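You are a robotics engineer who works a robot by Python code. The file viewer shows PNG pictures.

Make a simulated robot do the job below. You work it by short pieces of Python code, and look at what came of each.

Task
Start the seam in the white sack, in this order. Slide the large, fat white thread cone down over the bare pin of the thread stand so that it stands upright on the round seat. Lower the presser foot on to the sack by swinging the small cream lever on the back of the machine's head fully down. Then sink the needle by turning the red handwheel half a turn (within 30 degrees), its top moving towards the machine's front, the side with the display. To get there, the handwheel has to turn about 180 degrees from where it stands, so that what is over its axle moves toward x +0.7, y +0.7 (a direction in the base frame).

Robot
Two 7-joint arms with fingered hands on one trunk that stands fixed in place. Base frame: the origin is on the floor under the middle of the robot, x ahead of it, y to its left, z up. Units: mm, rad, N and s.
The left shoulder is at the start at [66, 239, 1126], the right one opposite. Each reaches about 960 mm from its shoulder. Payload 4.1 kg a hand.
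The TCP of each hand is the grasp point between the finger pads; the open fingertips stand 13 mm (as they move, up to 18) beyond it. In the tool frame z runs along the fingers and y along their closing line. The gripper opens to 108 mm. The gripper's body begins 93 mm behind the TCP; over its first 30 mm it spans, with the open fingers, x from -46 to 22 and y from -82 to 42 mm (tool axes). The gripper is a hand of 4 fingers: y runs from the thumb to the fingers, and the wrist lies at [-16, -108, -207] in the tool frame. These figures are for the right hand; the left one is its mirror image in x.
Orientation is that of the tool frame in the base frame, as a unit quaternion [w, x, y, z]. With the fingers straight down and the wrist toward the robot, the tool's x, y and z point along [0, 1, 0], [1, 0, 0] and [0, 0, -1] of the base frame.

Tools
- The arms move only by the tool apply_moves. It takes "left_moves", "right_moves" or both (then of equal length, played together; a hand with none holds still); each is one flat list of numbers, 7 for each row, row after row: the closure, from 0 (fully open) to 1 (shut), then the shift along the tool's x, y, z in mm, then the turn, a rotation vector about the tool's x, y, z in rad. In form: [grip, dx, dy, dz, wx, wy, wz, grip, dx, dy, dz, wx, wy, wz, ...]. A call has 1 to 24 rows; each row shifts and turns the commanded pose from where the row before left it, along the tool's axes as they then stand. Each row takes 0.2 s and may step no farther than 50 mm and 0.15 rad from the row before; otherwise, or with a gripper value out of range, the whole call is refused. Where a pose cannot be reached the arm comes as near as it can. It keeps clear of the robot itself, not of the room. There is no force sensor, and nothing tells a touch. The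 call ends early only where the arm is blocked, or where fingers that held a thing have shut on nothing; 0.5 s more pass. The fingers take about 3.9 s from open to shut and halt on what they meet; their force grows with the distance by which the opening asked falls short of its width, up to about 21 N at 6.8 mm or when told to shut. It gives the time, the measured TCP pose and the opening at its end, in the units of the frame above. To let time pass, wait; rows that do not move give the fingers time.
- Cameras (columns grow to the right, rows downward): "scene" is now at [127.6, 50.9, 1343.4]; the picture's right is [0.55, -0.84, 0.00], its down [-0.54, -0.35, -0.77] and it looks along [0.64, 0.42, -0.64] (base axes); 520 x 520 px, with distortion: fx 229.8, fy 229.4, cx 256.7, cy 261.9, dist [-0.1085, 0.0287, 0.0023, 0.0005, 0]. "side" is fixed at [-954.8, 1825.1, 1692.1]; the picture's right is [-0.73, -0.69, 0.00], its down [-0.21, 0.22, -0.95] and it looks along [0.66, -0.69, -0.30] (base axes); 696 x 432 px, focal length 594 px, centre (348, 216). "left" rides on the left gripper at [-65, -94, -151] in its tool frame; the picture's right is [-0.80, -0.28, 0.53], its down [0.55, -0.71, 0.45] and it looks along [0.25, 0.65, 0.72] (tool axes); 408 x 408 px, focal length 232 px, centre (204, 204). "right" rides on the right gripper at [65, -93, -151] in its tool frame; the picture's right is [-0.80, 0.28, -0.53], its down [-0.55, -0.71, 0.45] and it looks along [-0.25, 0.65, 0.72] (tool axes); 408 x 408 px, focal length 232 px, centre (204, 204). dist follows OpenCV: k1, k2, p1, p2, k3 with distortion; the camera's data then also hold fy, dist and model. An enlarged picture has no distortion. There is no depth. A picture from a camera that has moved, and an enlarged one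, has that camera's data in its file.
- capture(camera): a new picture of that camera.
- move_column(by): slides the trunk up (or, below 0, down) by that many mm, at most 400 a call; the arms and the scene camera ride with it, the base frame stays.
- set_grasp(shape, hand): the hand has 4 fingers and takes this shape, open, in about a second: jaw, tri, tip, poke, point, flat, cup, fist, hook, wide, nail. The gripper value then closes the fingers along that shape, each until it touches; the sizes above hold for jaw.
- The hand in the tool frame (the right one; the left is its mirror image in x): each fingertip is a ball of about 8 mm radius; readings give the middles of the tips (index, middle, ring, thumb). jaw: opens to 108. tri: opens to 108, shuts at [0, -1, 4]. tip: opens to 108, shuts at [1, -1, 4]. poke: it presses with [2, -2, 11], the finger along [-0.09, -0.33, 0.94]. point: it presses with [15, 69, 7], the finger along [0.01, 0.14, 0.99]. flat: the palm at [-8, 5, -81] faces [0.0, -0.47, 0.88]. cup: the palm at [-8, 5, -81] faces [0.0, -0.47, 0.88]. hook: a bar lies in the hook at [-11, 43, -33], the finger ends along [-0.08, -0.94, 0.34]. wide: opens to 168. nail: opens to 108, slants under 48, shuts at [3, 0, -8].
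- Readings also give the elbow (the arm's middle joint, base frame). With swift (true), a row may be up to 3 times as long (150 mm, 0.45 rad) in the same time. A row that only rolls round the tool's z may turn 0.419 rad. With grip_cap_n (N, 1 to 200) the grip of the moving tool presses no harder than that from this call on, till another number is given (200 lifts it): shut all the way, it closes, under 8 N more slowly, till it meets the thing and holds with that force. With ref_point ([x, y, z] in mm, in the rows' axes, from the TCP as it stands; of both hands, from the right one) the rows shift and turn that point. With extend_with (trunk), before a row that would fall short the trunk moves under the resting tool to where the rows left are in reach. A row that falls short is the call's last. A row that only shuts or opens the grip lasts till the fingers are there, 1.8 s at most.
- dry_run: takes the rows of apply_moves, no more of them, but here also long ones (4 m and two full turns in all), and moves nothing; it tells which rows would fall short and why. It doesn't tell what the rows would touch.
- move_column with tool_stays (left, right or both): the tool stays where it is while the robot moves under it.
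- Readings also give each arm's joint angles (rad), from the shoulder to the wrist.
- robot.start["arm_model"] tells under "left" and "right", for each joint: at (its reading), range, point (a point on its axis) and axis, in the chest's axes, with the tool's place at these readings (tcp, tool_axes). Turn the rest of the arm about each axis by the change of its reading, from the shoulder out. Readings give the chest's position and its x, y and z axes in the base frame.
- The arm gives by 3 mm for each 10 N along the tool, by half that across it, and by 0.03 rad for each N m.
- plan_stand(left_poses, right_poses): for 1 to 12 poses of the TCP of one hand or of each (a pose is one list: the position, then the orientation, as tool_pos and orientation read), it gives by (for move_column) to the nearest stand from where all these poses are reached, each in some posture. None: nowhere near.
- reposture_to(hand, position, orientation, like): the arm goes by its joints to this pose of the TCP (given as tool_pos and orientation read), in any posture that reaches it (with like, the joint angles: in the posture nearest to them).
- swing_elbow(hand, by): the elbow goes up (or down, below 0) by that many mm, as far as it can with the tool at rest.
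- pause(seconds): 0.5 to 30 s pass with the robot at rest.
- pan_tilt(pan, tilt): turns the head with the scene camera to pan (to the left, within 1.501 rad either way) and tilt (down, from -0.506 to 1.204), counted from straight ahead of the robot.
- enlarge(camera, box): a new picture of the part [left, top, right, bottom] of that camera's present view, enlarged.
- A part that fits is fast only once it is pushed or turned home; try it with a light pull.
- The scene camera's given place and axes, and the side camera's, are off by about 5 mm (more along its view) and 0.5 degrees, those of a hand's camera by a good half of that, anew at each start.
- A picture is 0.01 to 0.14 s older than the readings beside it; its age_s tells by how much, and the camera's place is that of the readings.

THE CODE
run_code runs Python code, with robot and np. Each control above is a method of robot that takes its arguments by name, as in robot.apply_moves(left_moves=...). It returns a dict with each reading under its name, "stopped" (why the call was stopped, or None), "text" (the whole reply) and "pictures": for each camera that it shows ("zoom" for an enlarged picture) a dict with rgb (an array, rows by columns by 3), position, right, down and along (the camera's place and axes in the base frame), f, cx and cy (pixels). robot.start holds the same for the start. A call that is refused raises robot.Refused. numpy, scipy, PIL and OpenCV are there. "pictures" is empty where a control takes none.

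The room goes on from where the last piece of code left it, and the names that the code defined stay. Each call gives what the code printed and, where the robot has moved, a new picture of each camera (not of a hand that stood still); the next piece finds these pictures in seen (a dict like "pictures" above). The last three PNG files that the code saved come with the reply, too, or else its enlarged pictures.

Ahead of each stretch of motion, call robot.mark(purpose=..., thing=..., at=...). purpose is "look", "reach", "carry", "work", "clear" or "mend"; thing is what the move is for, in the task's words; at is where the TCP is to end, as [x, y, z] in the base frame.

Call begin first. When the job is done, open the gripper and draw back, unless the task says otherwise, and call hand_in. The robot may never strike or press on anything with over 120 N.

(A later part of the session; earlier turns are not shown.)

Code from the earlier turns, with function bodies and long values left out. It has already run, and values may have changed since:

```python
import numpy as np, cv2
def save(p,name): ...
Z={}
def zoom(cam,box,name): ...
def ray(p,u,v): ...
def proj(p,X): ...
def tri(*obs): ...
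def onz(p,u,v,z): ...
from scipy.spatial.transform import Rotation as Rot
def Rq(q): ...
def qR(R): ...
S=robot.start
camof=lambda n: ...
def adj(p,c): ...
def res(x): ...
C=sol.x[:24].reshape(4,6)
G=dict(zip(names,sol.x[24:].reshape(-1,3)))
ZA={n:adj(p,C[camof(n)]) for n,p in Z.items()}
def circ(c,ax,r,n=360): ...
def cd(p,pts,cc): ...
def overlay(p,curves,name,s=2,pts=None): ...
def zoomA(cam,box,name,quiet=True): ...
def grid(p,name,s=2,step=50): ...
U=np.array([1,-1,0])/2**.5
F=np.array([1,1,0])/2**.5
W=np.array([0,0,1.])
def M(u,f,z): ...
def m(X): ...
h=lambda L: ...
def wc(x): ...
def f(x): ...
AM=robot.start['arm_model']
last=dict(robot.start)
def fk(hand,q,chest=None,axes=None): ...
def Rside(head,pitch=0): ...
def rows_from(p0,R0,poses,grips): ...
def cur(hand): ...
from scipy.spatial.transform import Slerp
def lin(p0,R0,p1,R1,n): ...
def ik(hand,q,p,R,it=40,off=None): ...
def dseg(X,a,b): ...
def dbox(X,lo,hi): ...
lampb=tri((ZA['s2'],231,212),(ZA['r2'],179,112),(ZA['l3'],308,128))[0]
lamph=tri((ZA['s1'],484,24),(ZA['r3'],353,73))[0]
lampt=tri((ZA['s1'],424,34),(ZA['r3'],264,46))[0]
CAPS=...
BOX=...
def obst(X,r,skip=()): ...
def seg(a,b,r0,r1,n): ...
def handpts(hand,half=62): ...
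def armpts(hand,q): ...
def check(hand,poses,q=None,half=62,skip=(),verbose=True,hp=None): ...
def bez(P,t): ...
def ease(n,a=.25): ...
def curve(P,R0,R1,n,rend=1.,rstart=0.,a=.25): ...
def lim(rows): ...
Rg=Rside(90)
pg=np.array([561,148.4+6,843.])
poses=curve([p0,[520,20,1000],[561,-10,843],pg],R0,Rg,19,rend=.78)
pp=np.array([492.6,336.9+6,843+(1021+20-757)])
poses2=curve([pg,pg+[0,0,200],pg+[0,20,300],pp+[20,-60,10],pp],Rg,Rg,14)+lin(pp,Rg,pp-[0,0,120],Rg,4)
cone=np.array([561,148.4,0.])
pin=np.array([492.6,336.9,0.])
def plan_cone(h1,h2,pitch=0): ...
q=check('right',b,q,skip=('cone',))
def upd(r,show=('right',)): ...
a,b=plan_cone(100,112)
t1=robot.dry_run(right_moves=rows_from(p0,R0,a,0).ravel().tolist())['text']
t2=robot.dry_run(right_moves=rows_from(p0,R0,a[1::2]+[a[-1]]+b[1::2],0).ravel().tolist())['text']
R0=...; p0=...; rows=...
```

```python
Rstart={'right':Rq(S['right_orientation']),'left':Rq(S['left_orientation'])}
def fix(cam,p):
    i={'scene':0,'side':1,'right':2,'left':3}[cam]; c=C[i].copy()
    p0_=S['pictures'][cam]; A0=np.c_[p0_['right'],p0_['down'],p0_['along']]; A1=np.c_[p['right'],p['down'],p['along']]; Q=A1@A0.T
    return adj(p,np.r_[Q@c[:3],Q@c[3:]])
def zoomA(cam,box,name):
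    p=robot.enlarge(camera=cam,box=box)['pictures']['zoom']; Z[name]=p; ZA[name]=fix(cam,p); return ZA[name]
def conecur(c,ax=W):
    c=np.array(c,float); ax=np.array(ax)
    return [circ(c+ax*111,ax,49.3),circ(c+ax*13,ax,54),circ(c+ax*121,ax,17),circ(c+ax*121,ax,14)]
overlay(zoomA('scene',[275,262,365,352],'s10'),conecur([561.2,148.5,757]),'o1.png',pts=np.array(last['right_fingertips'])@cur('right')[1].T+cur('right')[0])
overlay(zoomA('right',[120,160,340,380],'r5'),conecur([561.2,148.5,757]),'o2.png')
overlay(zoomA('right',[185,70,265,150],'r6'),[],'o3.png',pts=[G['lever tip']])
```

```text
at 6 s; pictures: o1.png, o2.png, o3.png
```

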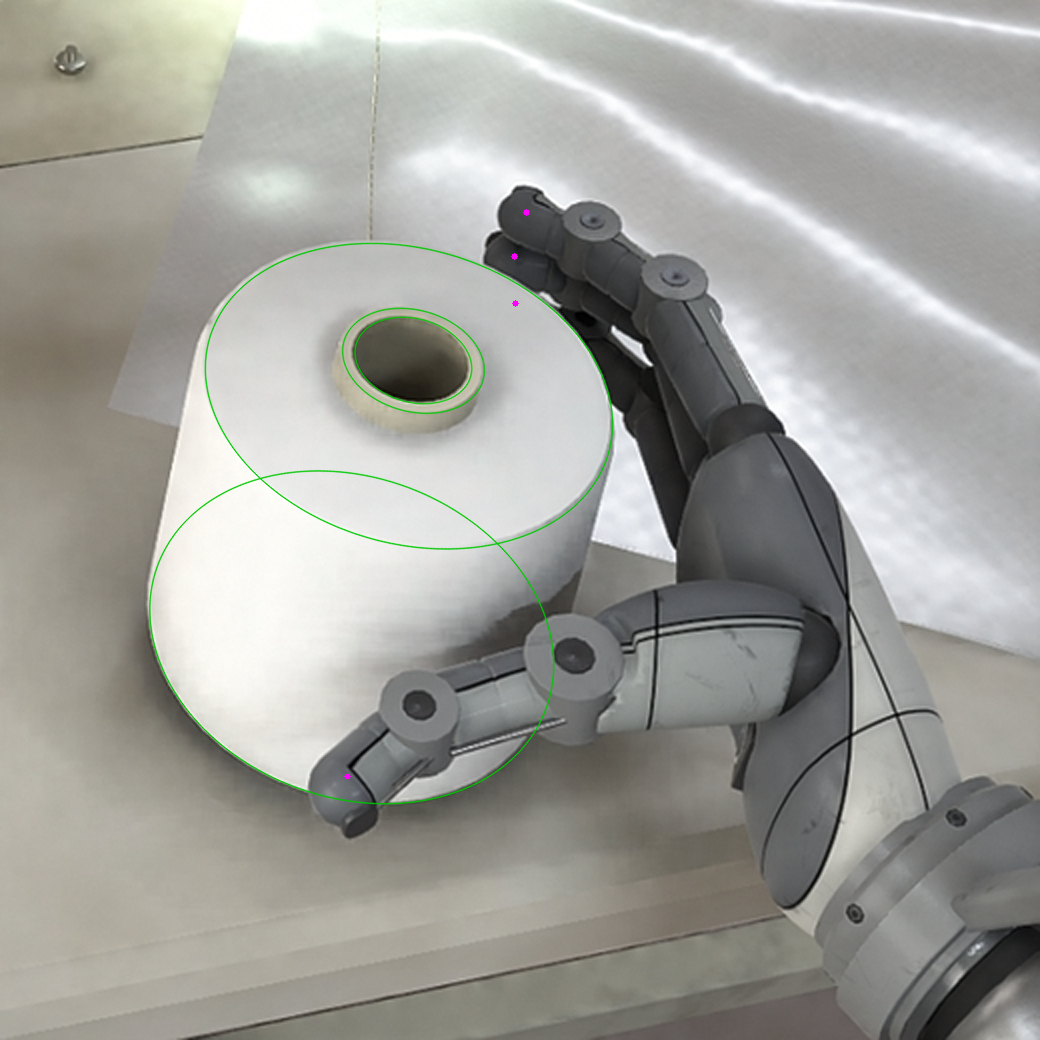

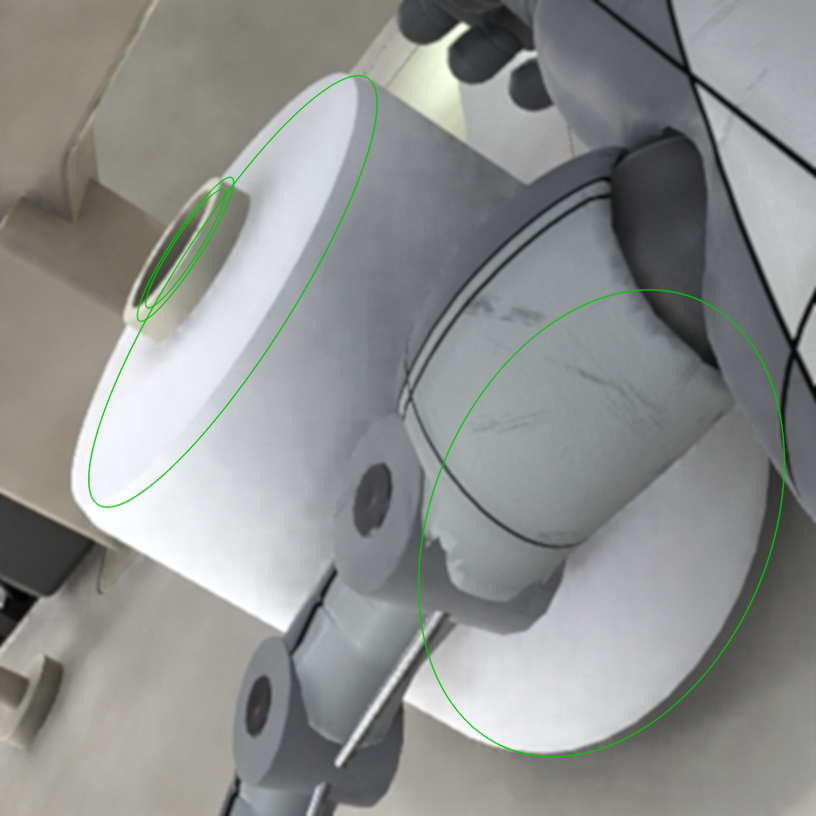

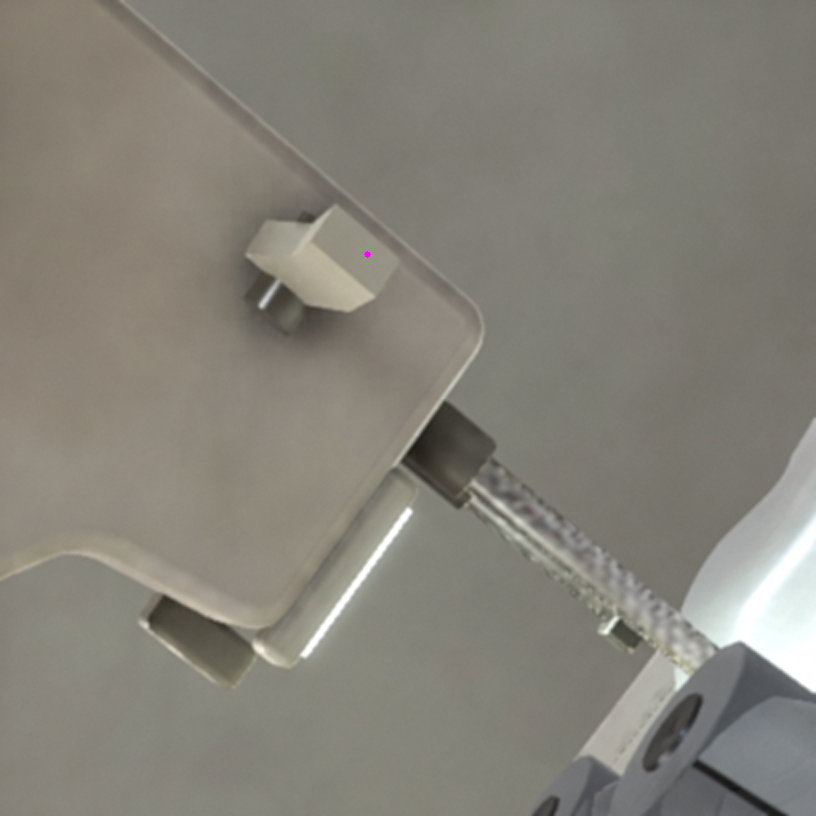

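```python
r=upd(robot.apply_moves(right_moves=[1,0,0,0,0,0,0]))
overlay(zoomA('scene',[275,262,365,352],'s11'),conecur([561.2,148.5,757]),'o1.png',pts=np.array(last['right_fingertips'])@cur('right')[1].T+cur('right')[0])
overlay(zoomA('right',[120,160,340,380],'r7'),conecur([561.2,148.5,757]),'o2.png')
```

```text
t 8.8 stopped None
right {'tool_pos': [559.2, 151.8, 843.6], 'orientation': [0.542, -0.456, -0.541, -0.453], 'opening': 99.0, 'shape': 'wide', 'fingertips': [[8.8, 57.5, 3.6], [-10.5, 55.9, 4.4], [-26.2, 56.8, 0.0], [-7.0, -58.7, 1.2]], 'joint angles': [0.848, 0.553, -1.244, 1.501, -2.129, -0.232, -1.58], 'elbow': [373.0, -374.0, 919.7]}
chest [2.2, 2.0, 1125.8]
at 9 s; pictures: scene, right, side, o1.png, o2.png
```

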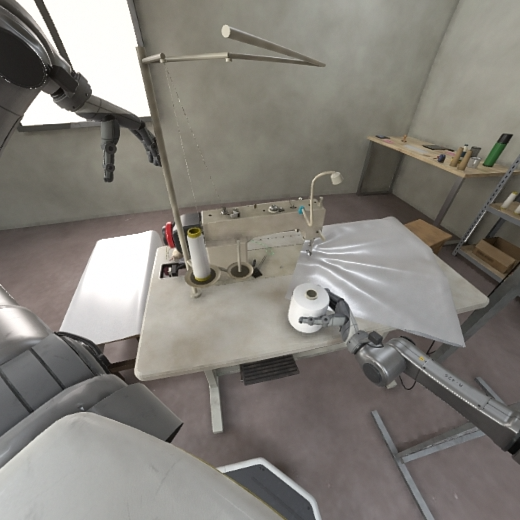

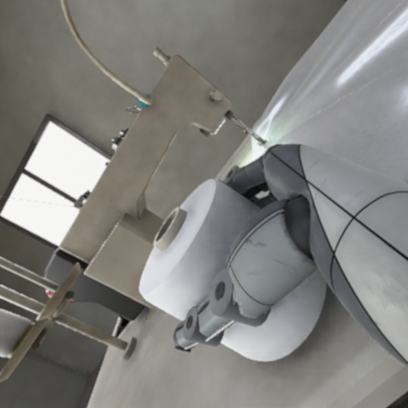

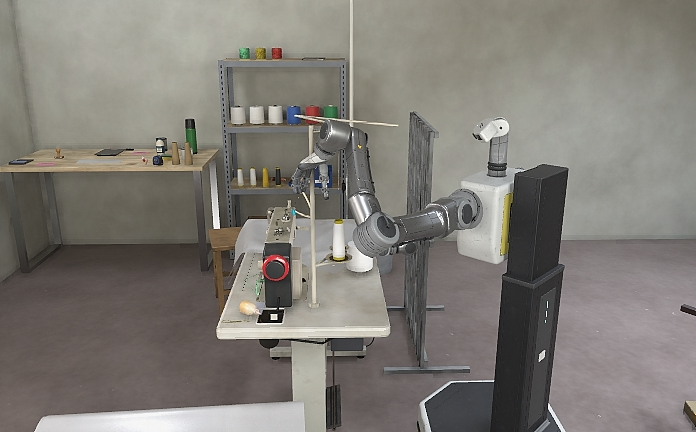

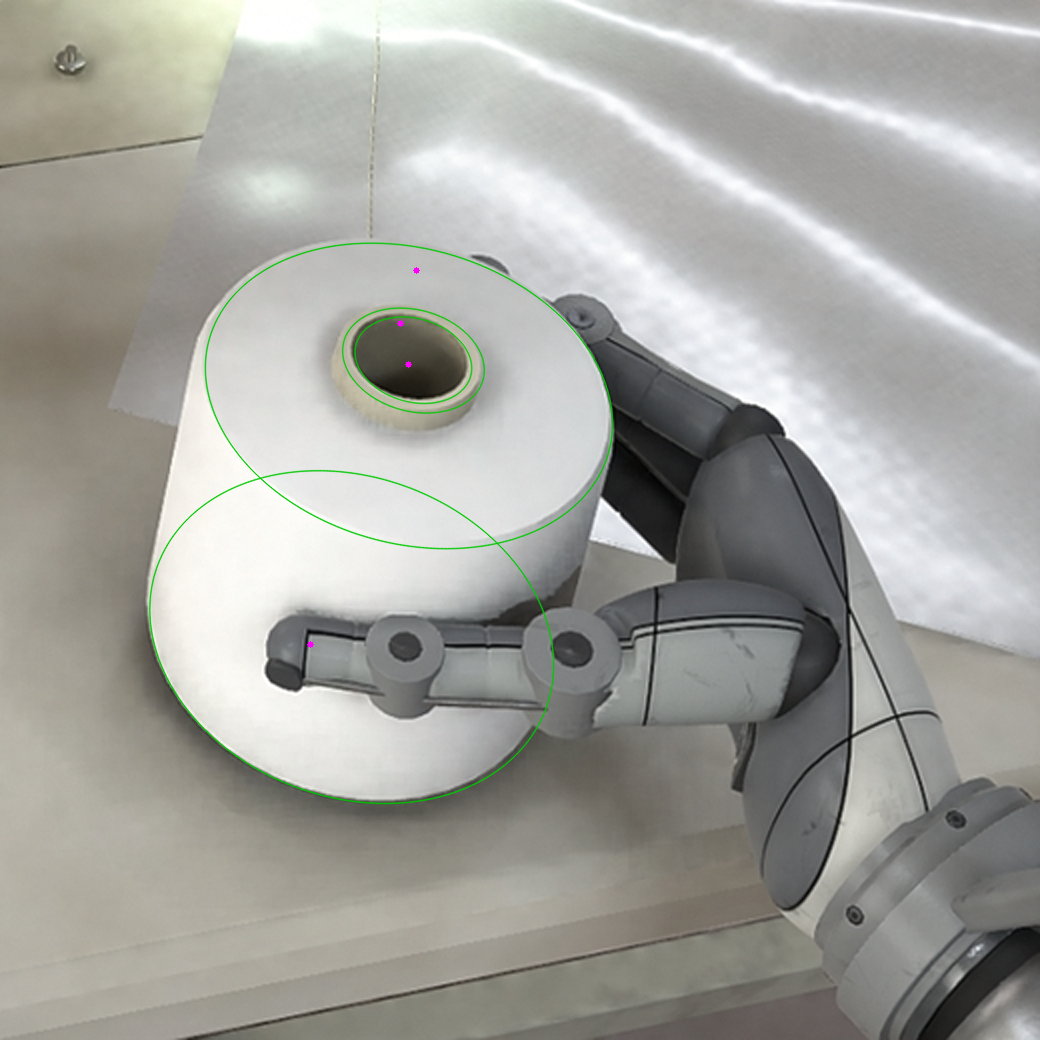

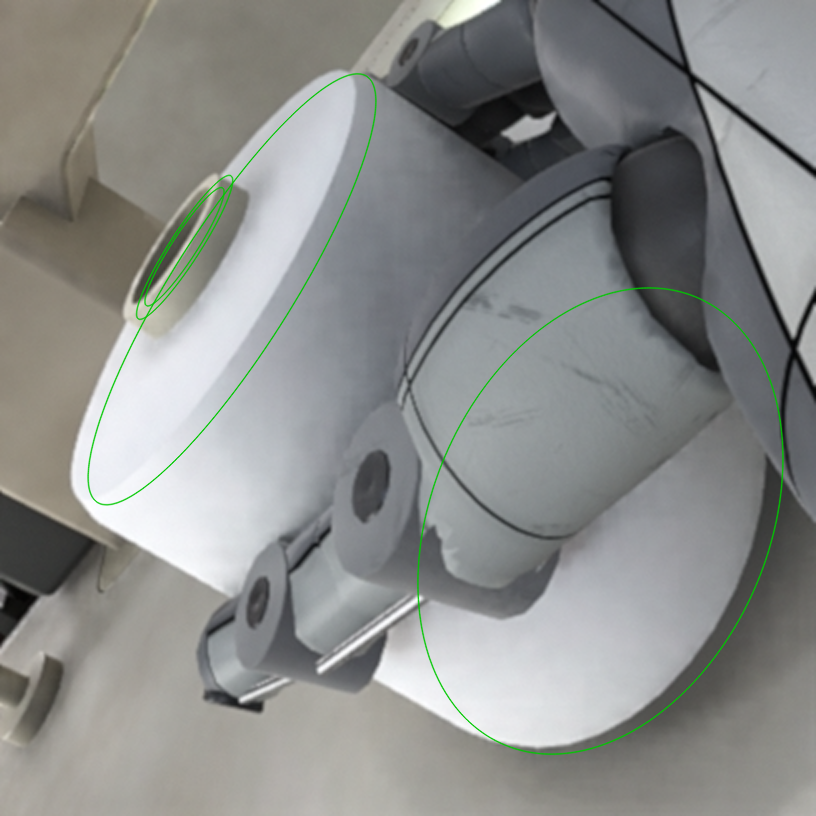

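```python
robot.mark(purpose='carry',thing='large white thread cone',at=[491,340,1008])
p0,R0=cur('right')
poses=[(p0+[0,0,z],R0) for z in (5,15,32,52,70)]
r=upd(robot.apply_moves(right_moves=rows_from(p0,R0,poses,1).ravel().tolist())); print(poses[-1][0])
p1,R1=cur('right')
cb_t=R0.T@(np.array([561.2,148.5,757])-p0); ax_t=R0.T@W; print(cb_t,ax_t)
overlay(zoomA('scene',[275,245,375,345],'s12'),conecur(p1+R1@cb_t,R1@ax_t),'o1.png')
overlay(zoomA('right',[120,160,340,380],'r8'),conecur(p1+R1@cb_t,R1@ax_t),'o2.png')
overlay(zoomA('side',[320,215,400,285],'d8'),conecur(p1+R1@cb_t,R1@ax_t),'o3.png')
```

```text
t 10.3 stopped None
right {'tool_pos': [560.4, 150.4, 914.0], 'orientation': [0.542, -0.456, -0.541, -0.453], 'opening': 99.0, 'shape': 'wide', 'fingertips': [[8.0, 56.6, 5.0], [-9.9, 54.8, 3.8], [-26.8, 57.2, 0.5], [-6.3, -59.9, 1.2]], 'joint angles': [0.827, 0.581, -1.077, 1.639, -2.047, -0.037, -1.67], 'elbow': [372.8, -385.3, 922.0]}
chest [2.7, 2.1, 1125.7]
[559.2 151.8 913.6]
[-86.599   1.758  -3.454] [ 1.    -0.004 -0.002]
at 10 s; pictures: scene, right, side, o1.png, o2.png, o3.png
```

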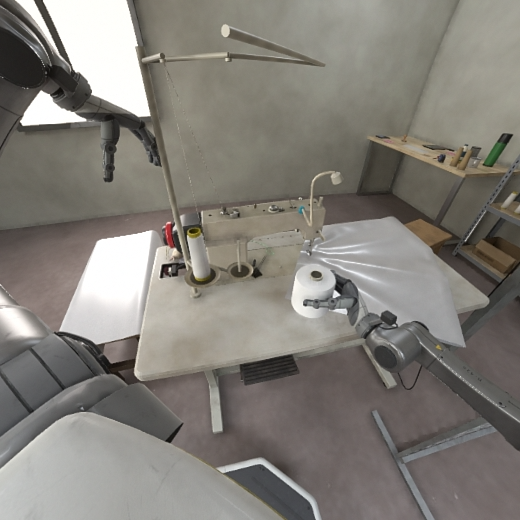

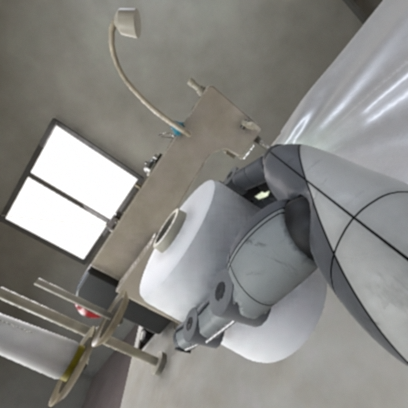

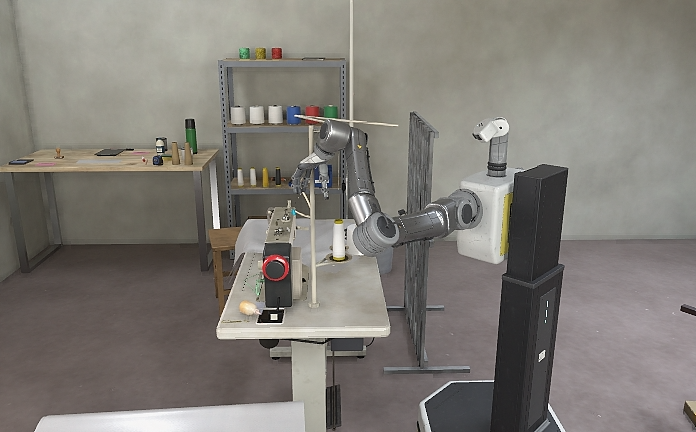

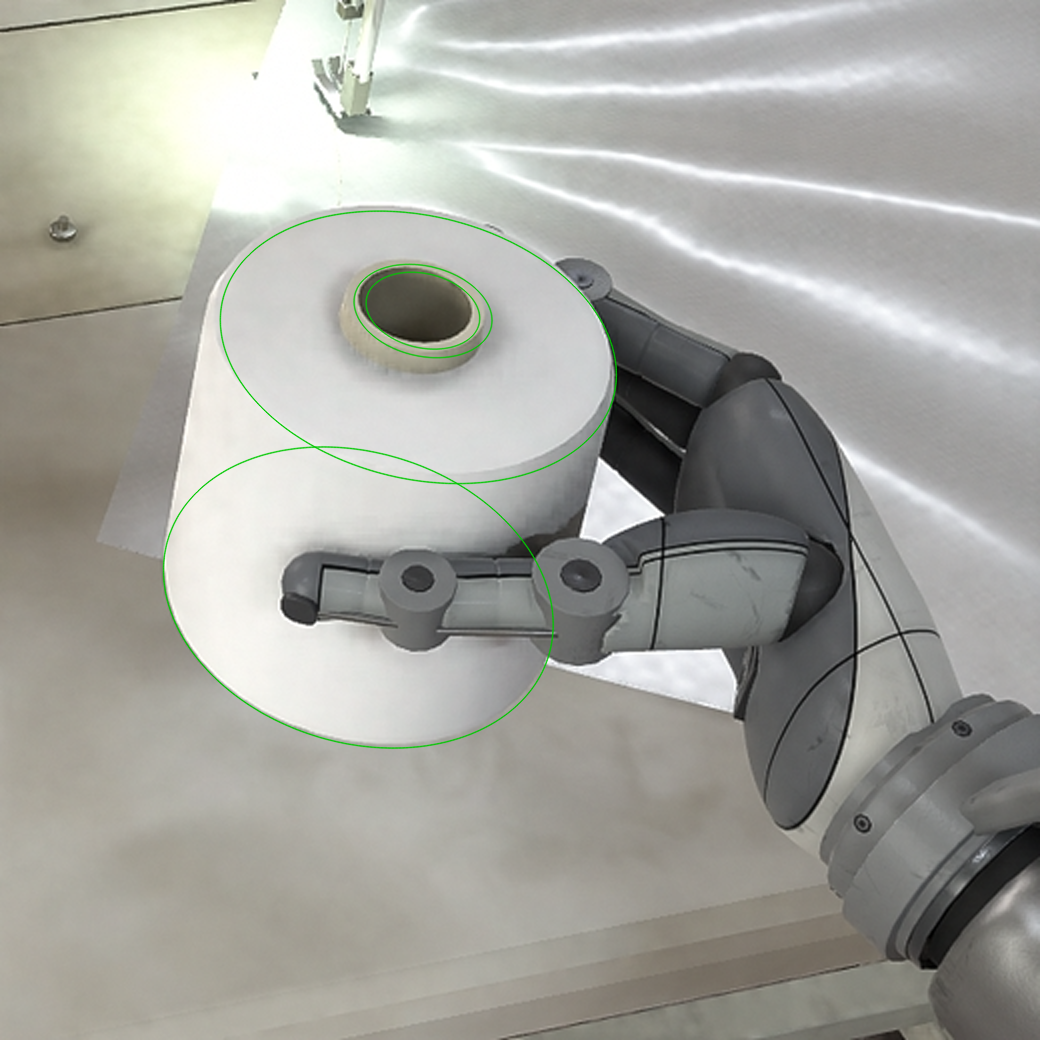

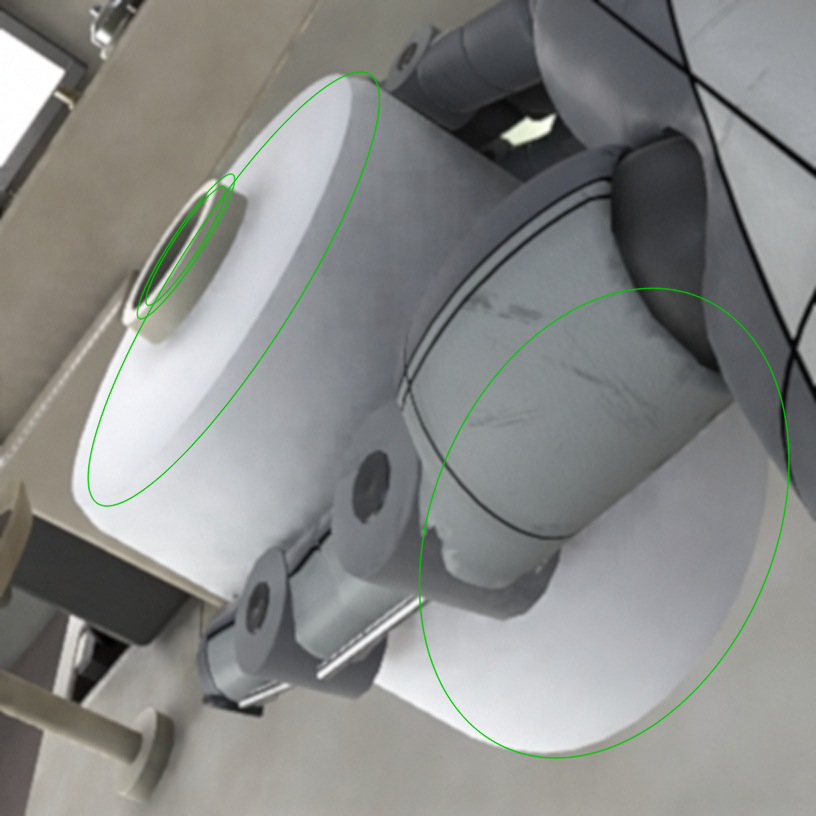

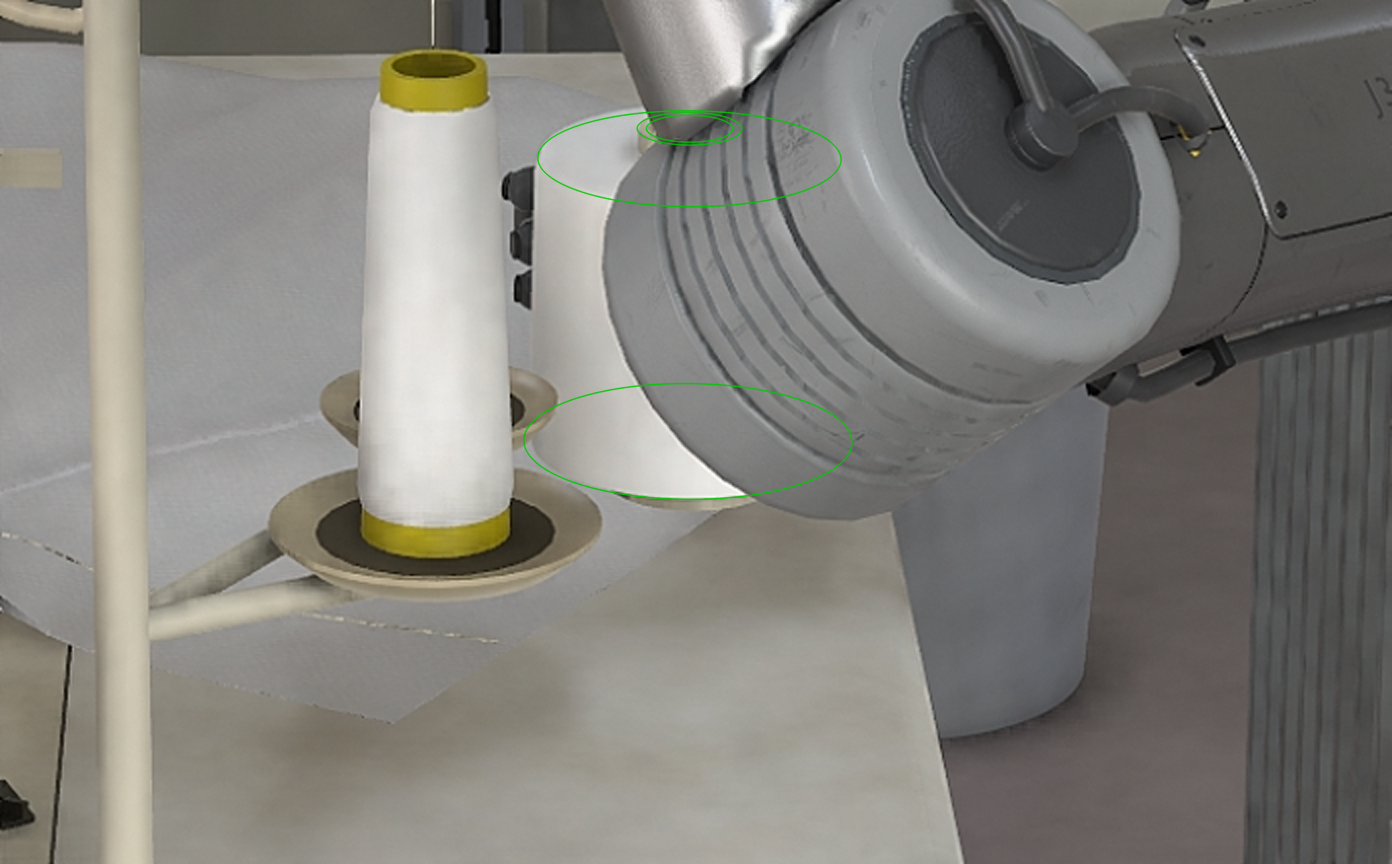

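```python
p0,R0=cur('right')
Rp=Rside(112); cb_t=np.array([-85.5,1.0,-2.5])
pp=np.array([492.6,336.9,1042])-Rp@cb_t
poses=curve([p0,p0+[0,0,130],p0+[-5,30,232],pp+[22,-62,8],pp],R0,Rp,15)
rows=rows_from(p0,R0,poses,1);print(lim(rows))
for p,R in poses:
    b=p+R@cb_t; print(b.round(0),'to pin',round(np.linalg.norm((b-pin)[:2])))
t=robot.dry_run(right_moves=rows_from(p0,R0,poses+lin(pp,Rp,pp-[0,0,122],Rp,4),1).ravel().tolist())['text'];print(t)
if t.startswith('every'):
    r=upd(robot.apply_moves(right_moves=rows.ravel().tolist())); print(pp)
    p1,R1=cur('right'); cc=conecur(p1+R1@cb_t,R1@ax_t)+[np.array([G['pin base'],G['pin top']])]
    overlay(zoomA('scene',[175,150,315,290],'s13'),cc,'o1.png')
    overlay(zoomA('left',[288,110,408,260],'l5'),cc,'o2.png')
    overlay(zoomA('side',[300,175,380,265],'d9'),cc,'o3.png')
```

```text
(np.float64(30.6), np.float64(0.018))
[562. 148. 835.] to pin 201
[561. 148. 848.] to pin 201
[561. 149. 869.] to pin 200
[561. 152. 898.] to pin 197
[559. 157. 928.] to pin 192
[557. 165. 957.] to pin 183
[553. 178. 985.] to pin 170
[ 547.  195. 1009.] to pin 152
[ 538.  218. 1028.] to pin 127
[ 528.  244. 1040.] to pin 99
[ 517.  272. 1045.] to pin 69
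[ 507.  299. 1046.] to pin 41
[ 499.  319. 1044.] to pin 19
[ 495.  331. 1043.] to pin 6
[ 493.  337. 1042.] to pin 0
every row is in reach
right fingertips at the last pose, as now bent (base frame): [[541.0, 366.0, 1014.0], [539.0, 364.0, 996.0], [542.0, 362.0, 979.0], [433.0, 319.0, 998.0]]
t 14.0 stopped None
right {'tool_pos': [489.4, 338.7, 1128.5], 'orientation': [-0.585, 0.394, 0.586, 0.398], 'opening': 99.3, 'shape': 'wide', 'fingertips': [[9.0, 57.3, 6.1], [-9.2, 56.1, 4.7], [-27.5, 55.7, 0.4], [-6.3, -59.9, 1.2]], 'joint angles': [1.155, 0.173, -0.808, 1.613, -2.236, 0.459, -1.398], 'elbow': [446.2, -204.3, 990.8]}
chest [3.7, 3.3, 1124.4]
[ 490.736  338.843 1127.5  ]
at 14 s; pictures: scene, right, side, o1.png, o2.png, o3.png
```

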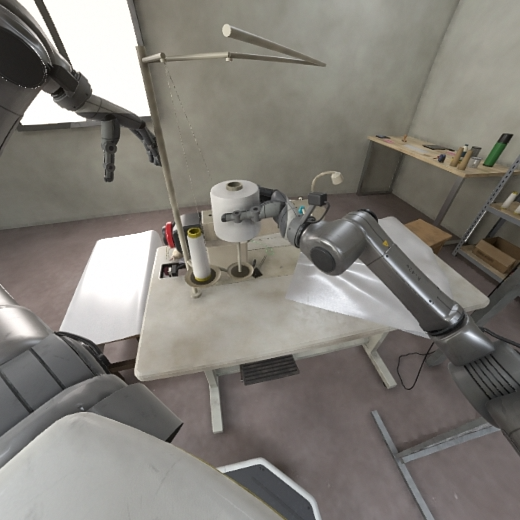

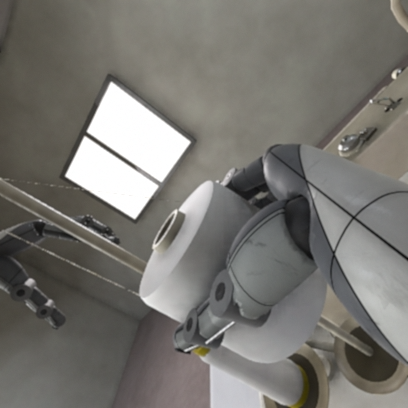

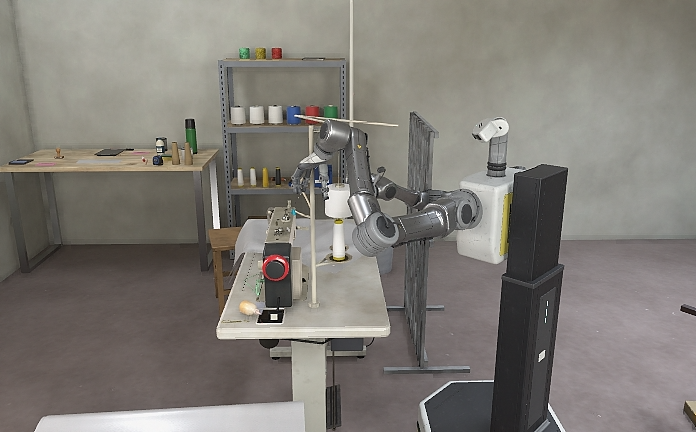

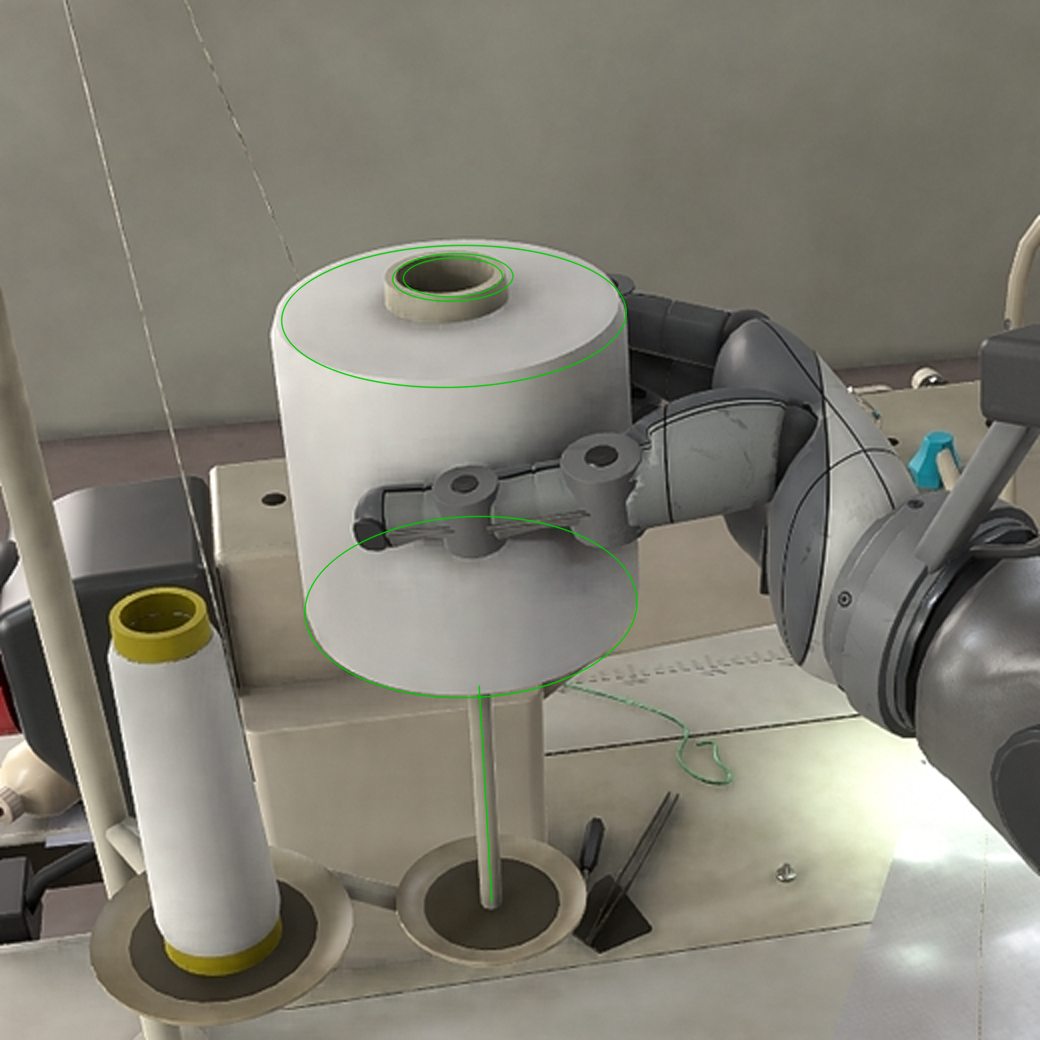

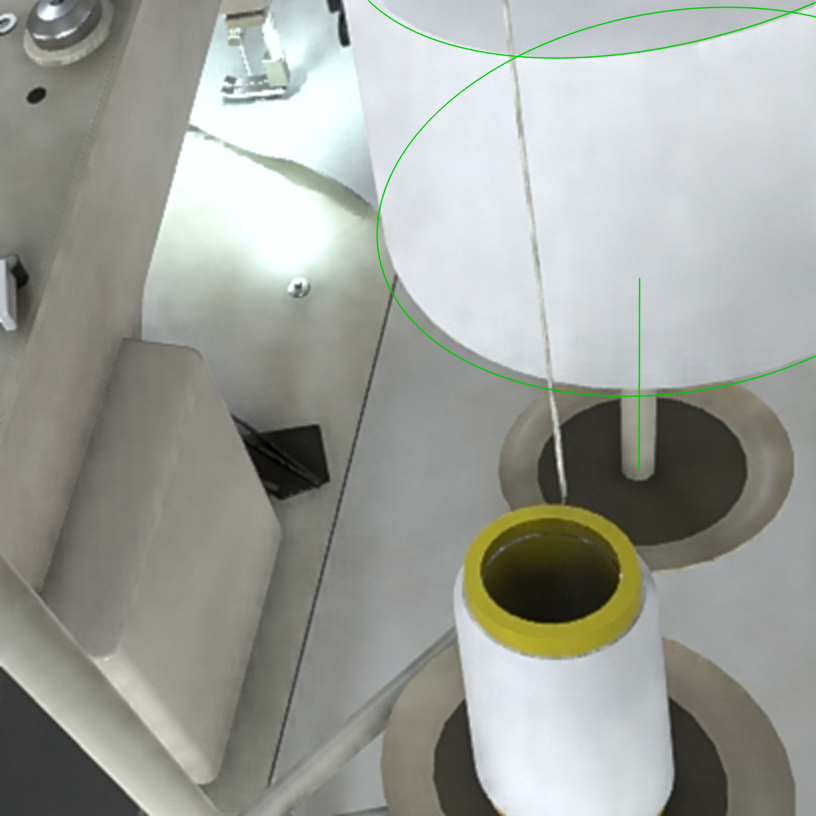

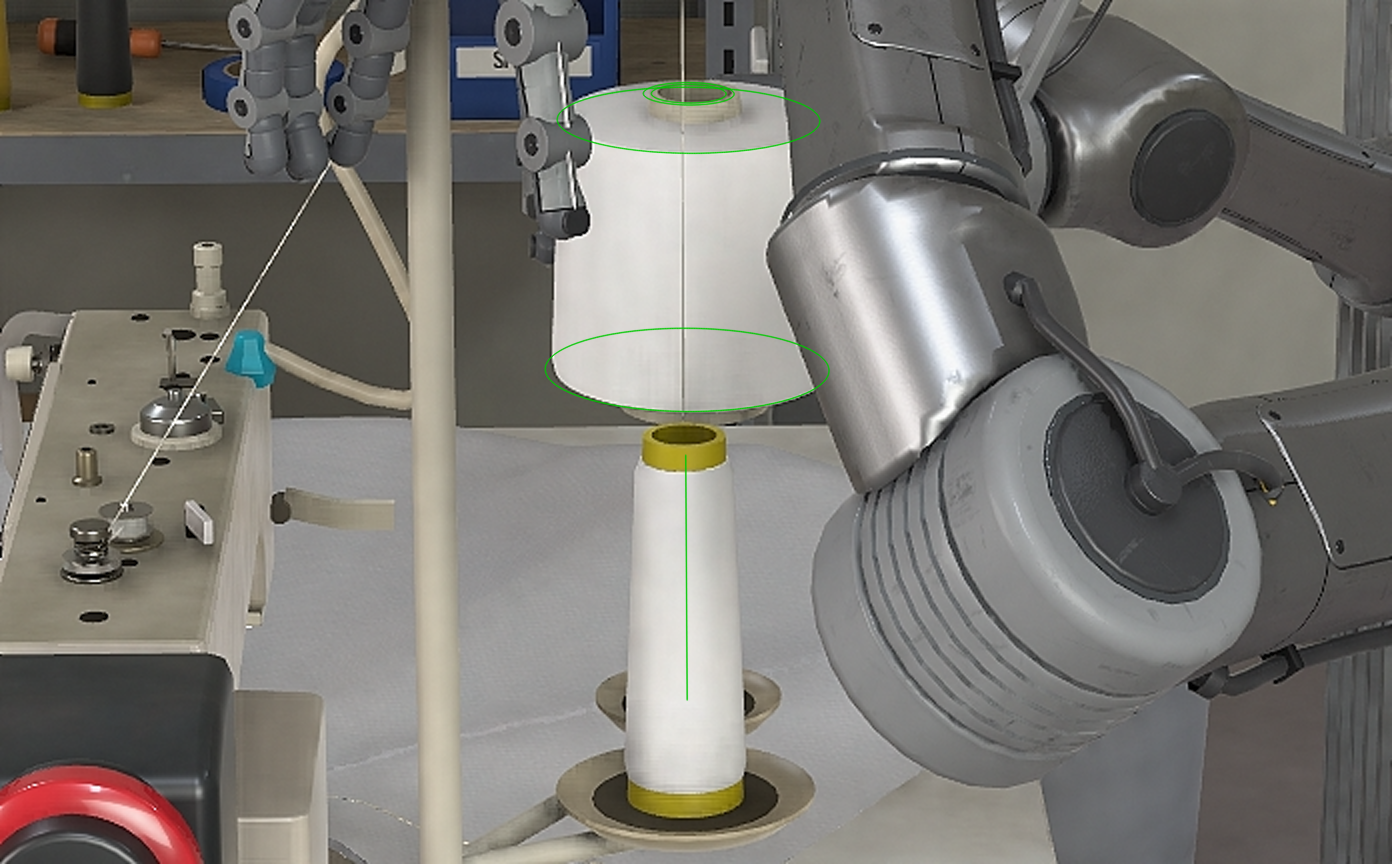

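```python
for z in (1038,1040,1042,1044): print(z,(proj(ZA['d9'],circ([490.5,335,z],W,27.5))[:,1].max()*2).round(1))
print('yellow base',[(z,(proj(ZA['d9'],circ([423.7,409.2,z],W,21.5))[:,1].max()*2).round(1)) for z in (919,921,923)])
p0,R0=cur('right')
poses=[(p0+F*2.6*min(1,d/14)-W*d,Rp) for d in (5,14,26,41,57,73,88,100,109,115,118.5,120.5)]
r=upd(robot.apply_moves(right_moves=rows_from(p0,R0,poses,1).ravel().tolist())); print(poses[-1][0])
p1,R1=cur('right'); cc=conecur([492.6,336.9,922])+[circ([492.6,336.9,921.3],W,27.5)]
overlay(zoomA('scene',[175,180,305,310],'s14'),cc,'o1.png')
overlay(zoomA('right',[120,160,340,380],'r9'),conecur(p1+R1@cb_t,R1@ax_t),'o2.png')
overlay(zoomA('side',[305,205,375,270],'d10'),cc,'o3.png')
```

```text
1038 435.3
1040 430.3
1042 425.2
1044 420.2
yellow base [(919, np.float64(821.2)), (921, np.float64(816.1)), (923, np.float64(811.0))]
t 17.6 stopped None
right {'tool_pos': [490.8, 341.4, 1006.0], 'orientation': [0.586, -0.397, -0.585, -0.395], 'opening': 98.2, 'shape': 'wide', 'fingertips': [[9.0, 57.3, 6.1], [-9.2, 56.1, 4.7], [-27.5, 55.7, 0.4], [-6.3, -59.9, 1.2]], 'joint angles': [1.035, 0.183, -1.002, 1.515, -2.232, 0.215, -1.487], 'elbow': [421.5, -223.2, 944.5]}
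chest [3.6, 3.3, 1124.4]
[ 491.238  340.538 1008.   ]
at 18 s; pictures: scene, right, side, o1.png, o2.png, o3.png
```

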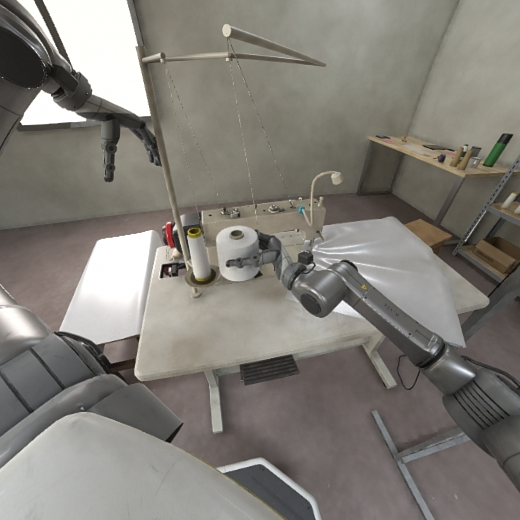

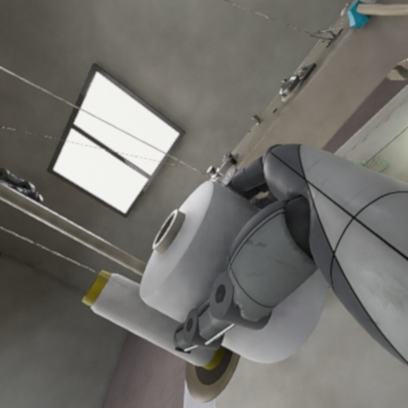

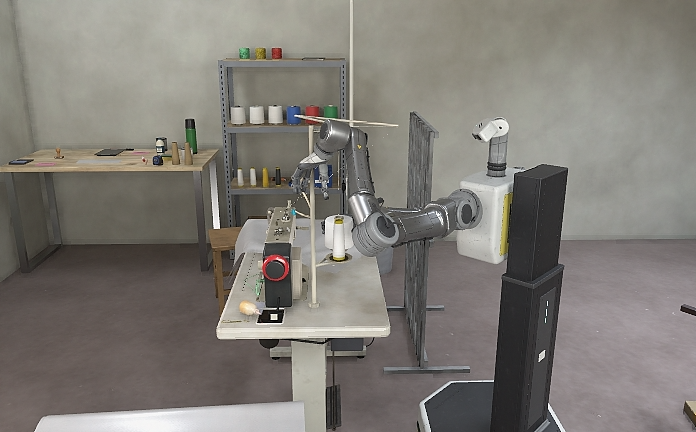

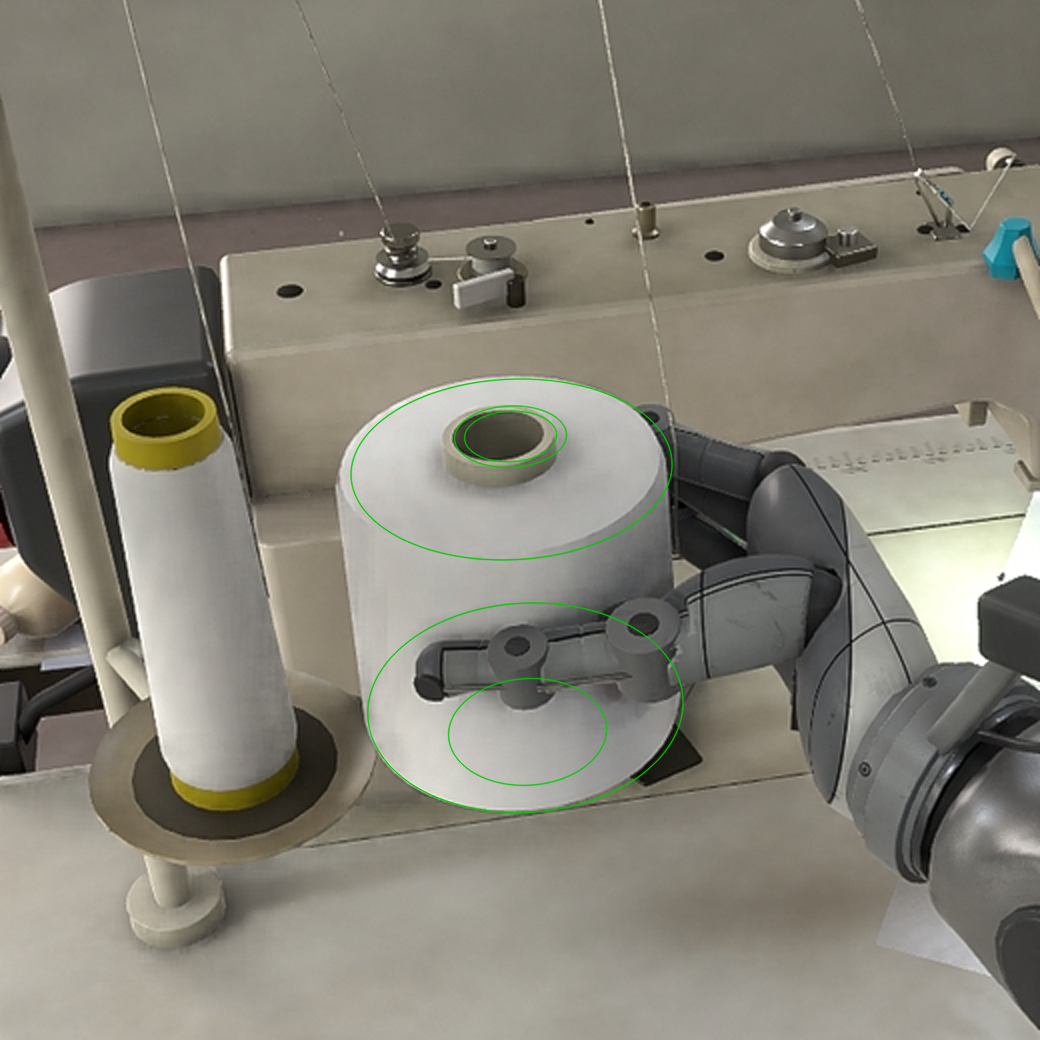

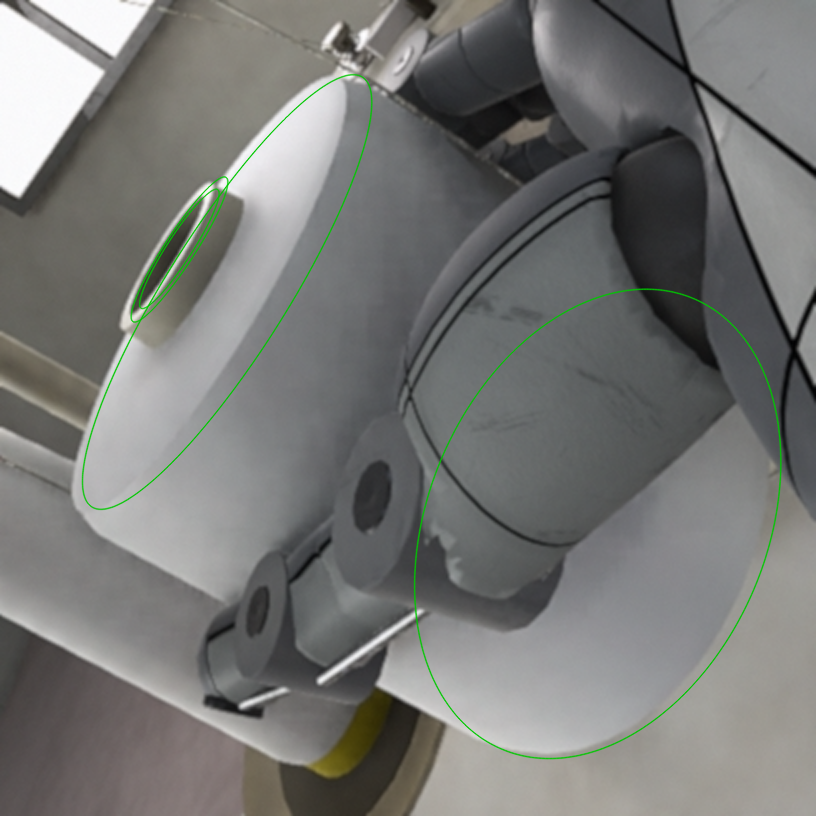

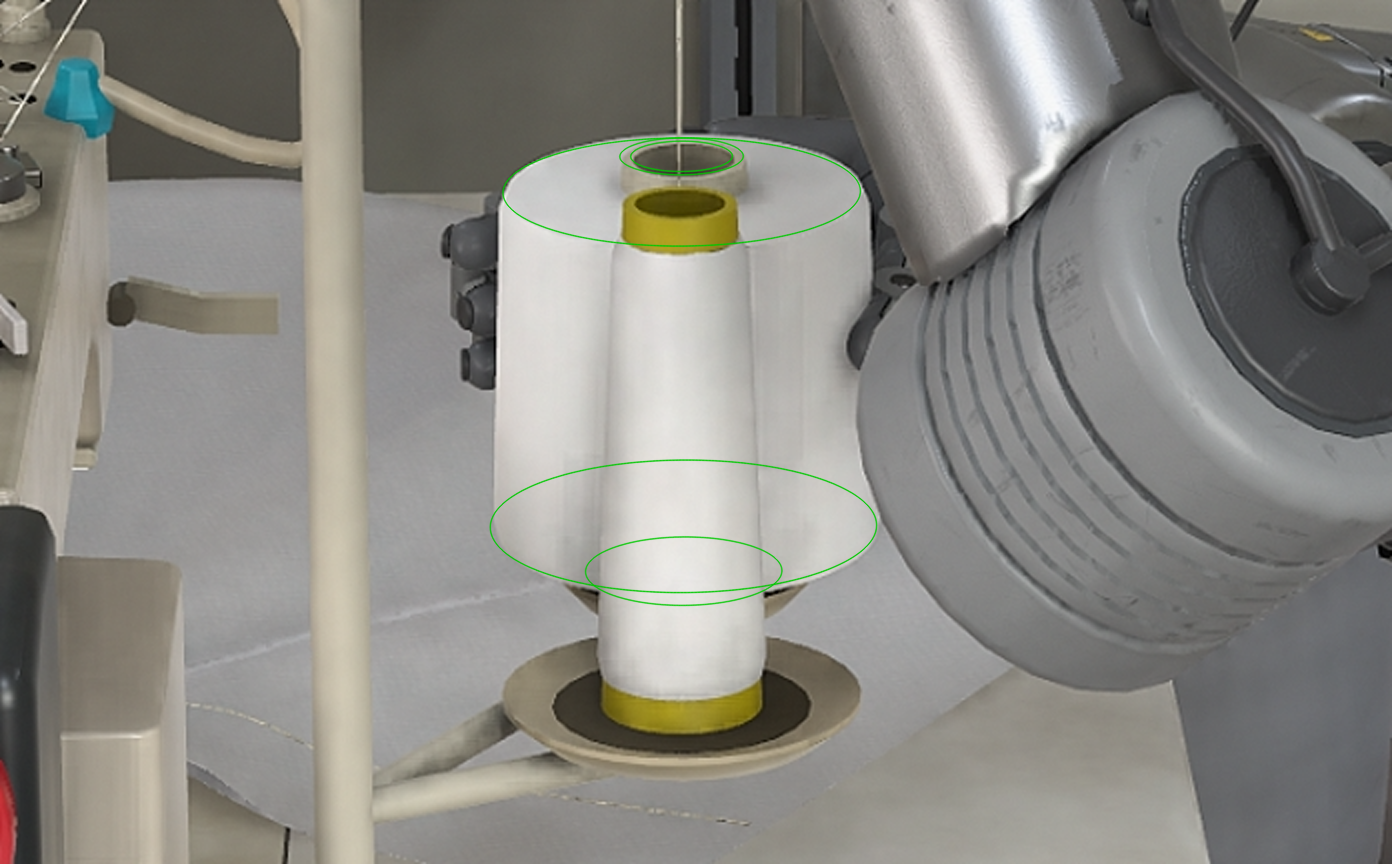

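```python
def onplane(p,u,v,n,c):
    o,d=ray(p,u,v); return o+d*(c-o@n)/(d@n)
for nm,(a,b),uu in [('boss',(120,305),414),('top0',(125,282),426),('top1',(143,277),426),('top2',(207,293),426),('top3',(277,296),426),('bot0',(133,320),420),('bot2',(207,334),420),('bot3',(277,334),420)]:
    print(nm,m(onplane(ZA['d10'],a/2,b/2,U,uu)).round(1))
print('tip',m(tri((ZA['r6'],178,126),(ZA['d10'],138.5,157.5),(ZA['s2'],307,294),(ZA['r2'],263,211),(ZA['l3'],315,158))[0]))
print('tip (right cam + side)',m(tri((ZA['r6'],178,126),(ZA['d10'],138.5,157.5))[0]))
print('boss',[m(x) if i==0 else x for i,x in enumerate(tri((ZA['r6'],133,157),(ZA['d10'],60,153),(ZA['s2'],264,248),(ZA['r2'],226,134),(ZA['l3'],239,173)))])
print('head corner',m(onplane(ZA['r6'],130,313,F,768)),m(onplane(ZA['r6'],238,165,F,768)))
grid(zoomA('side',[292,208,328,240],'d11'),'o1.png')
grid(zoomA('scene',[295,212,345,262],'s15'),'o2.png')
grid(zoomA('left',[280,65,350,135],'l6'),'o3.png')
```

```text
boss [414.  760.7 900.5]
top0 [426.  759.7 904.2]
top1 [426.  753.9 905.8]
top2 [426.  733.7 900.2]
top3 [426.  711.4 899. ]
bot0 [420.  757.1 893.4]
bot2 [420.  733.7 888.4]
bot3 [420.  711.5 888.2]
tip [422.284 711.349 894.7  ]
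tip (right cam + side) [421.86  711.349 894.9  ]
boss [array([414.435, 760.493, 899.4  ]), [0.5, 0.6, 1.4, 0.6, 1.0]]
head corner [375.397 768.    870.352] [434.896 768.    870.084]
at 18 s; pictures: o1.png, o2.png, o3.png
```

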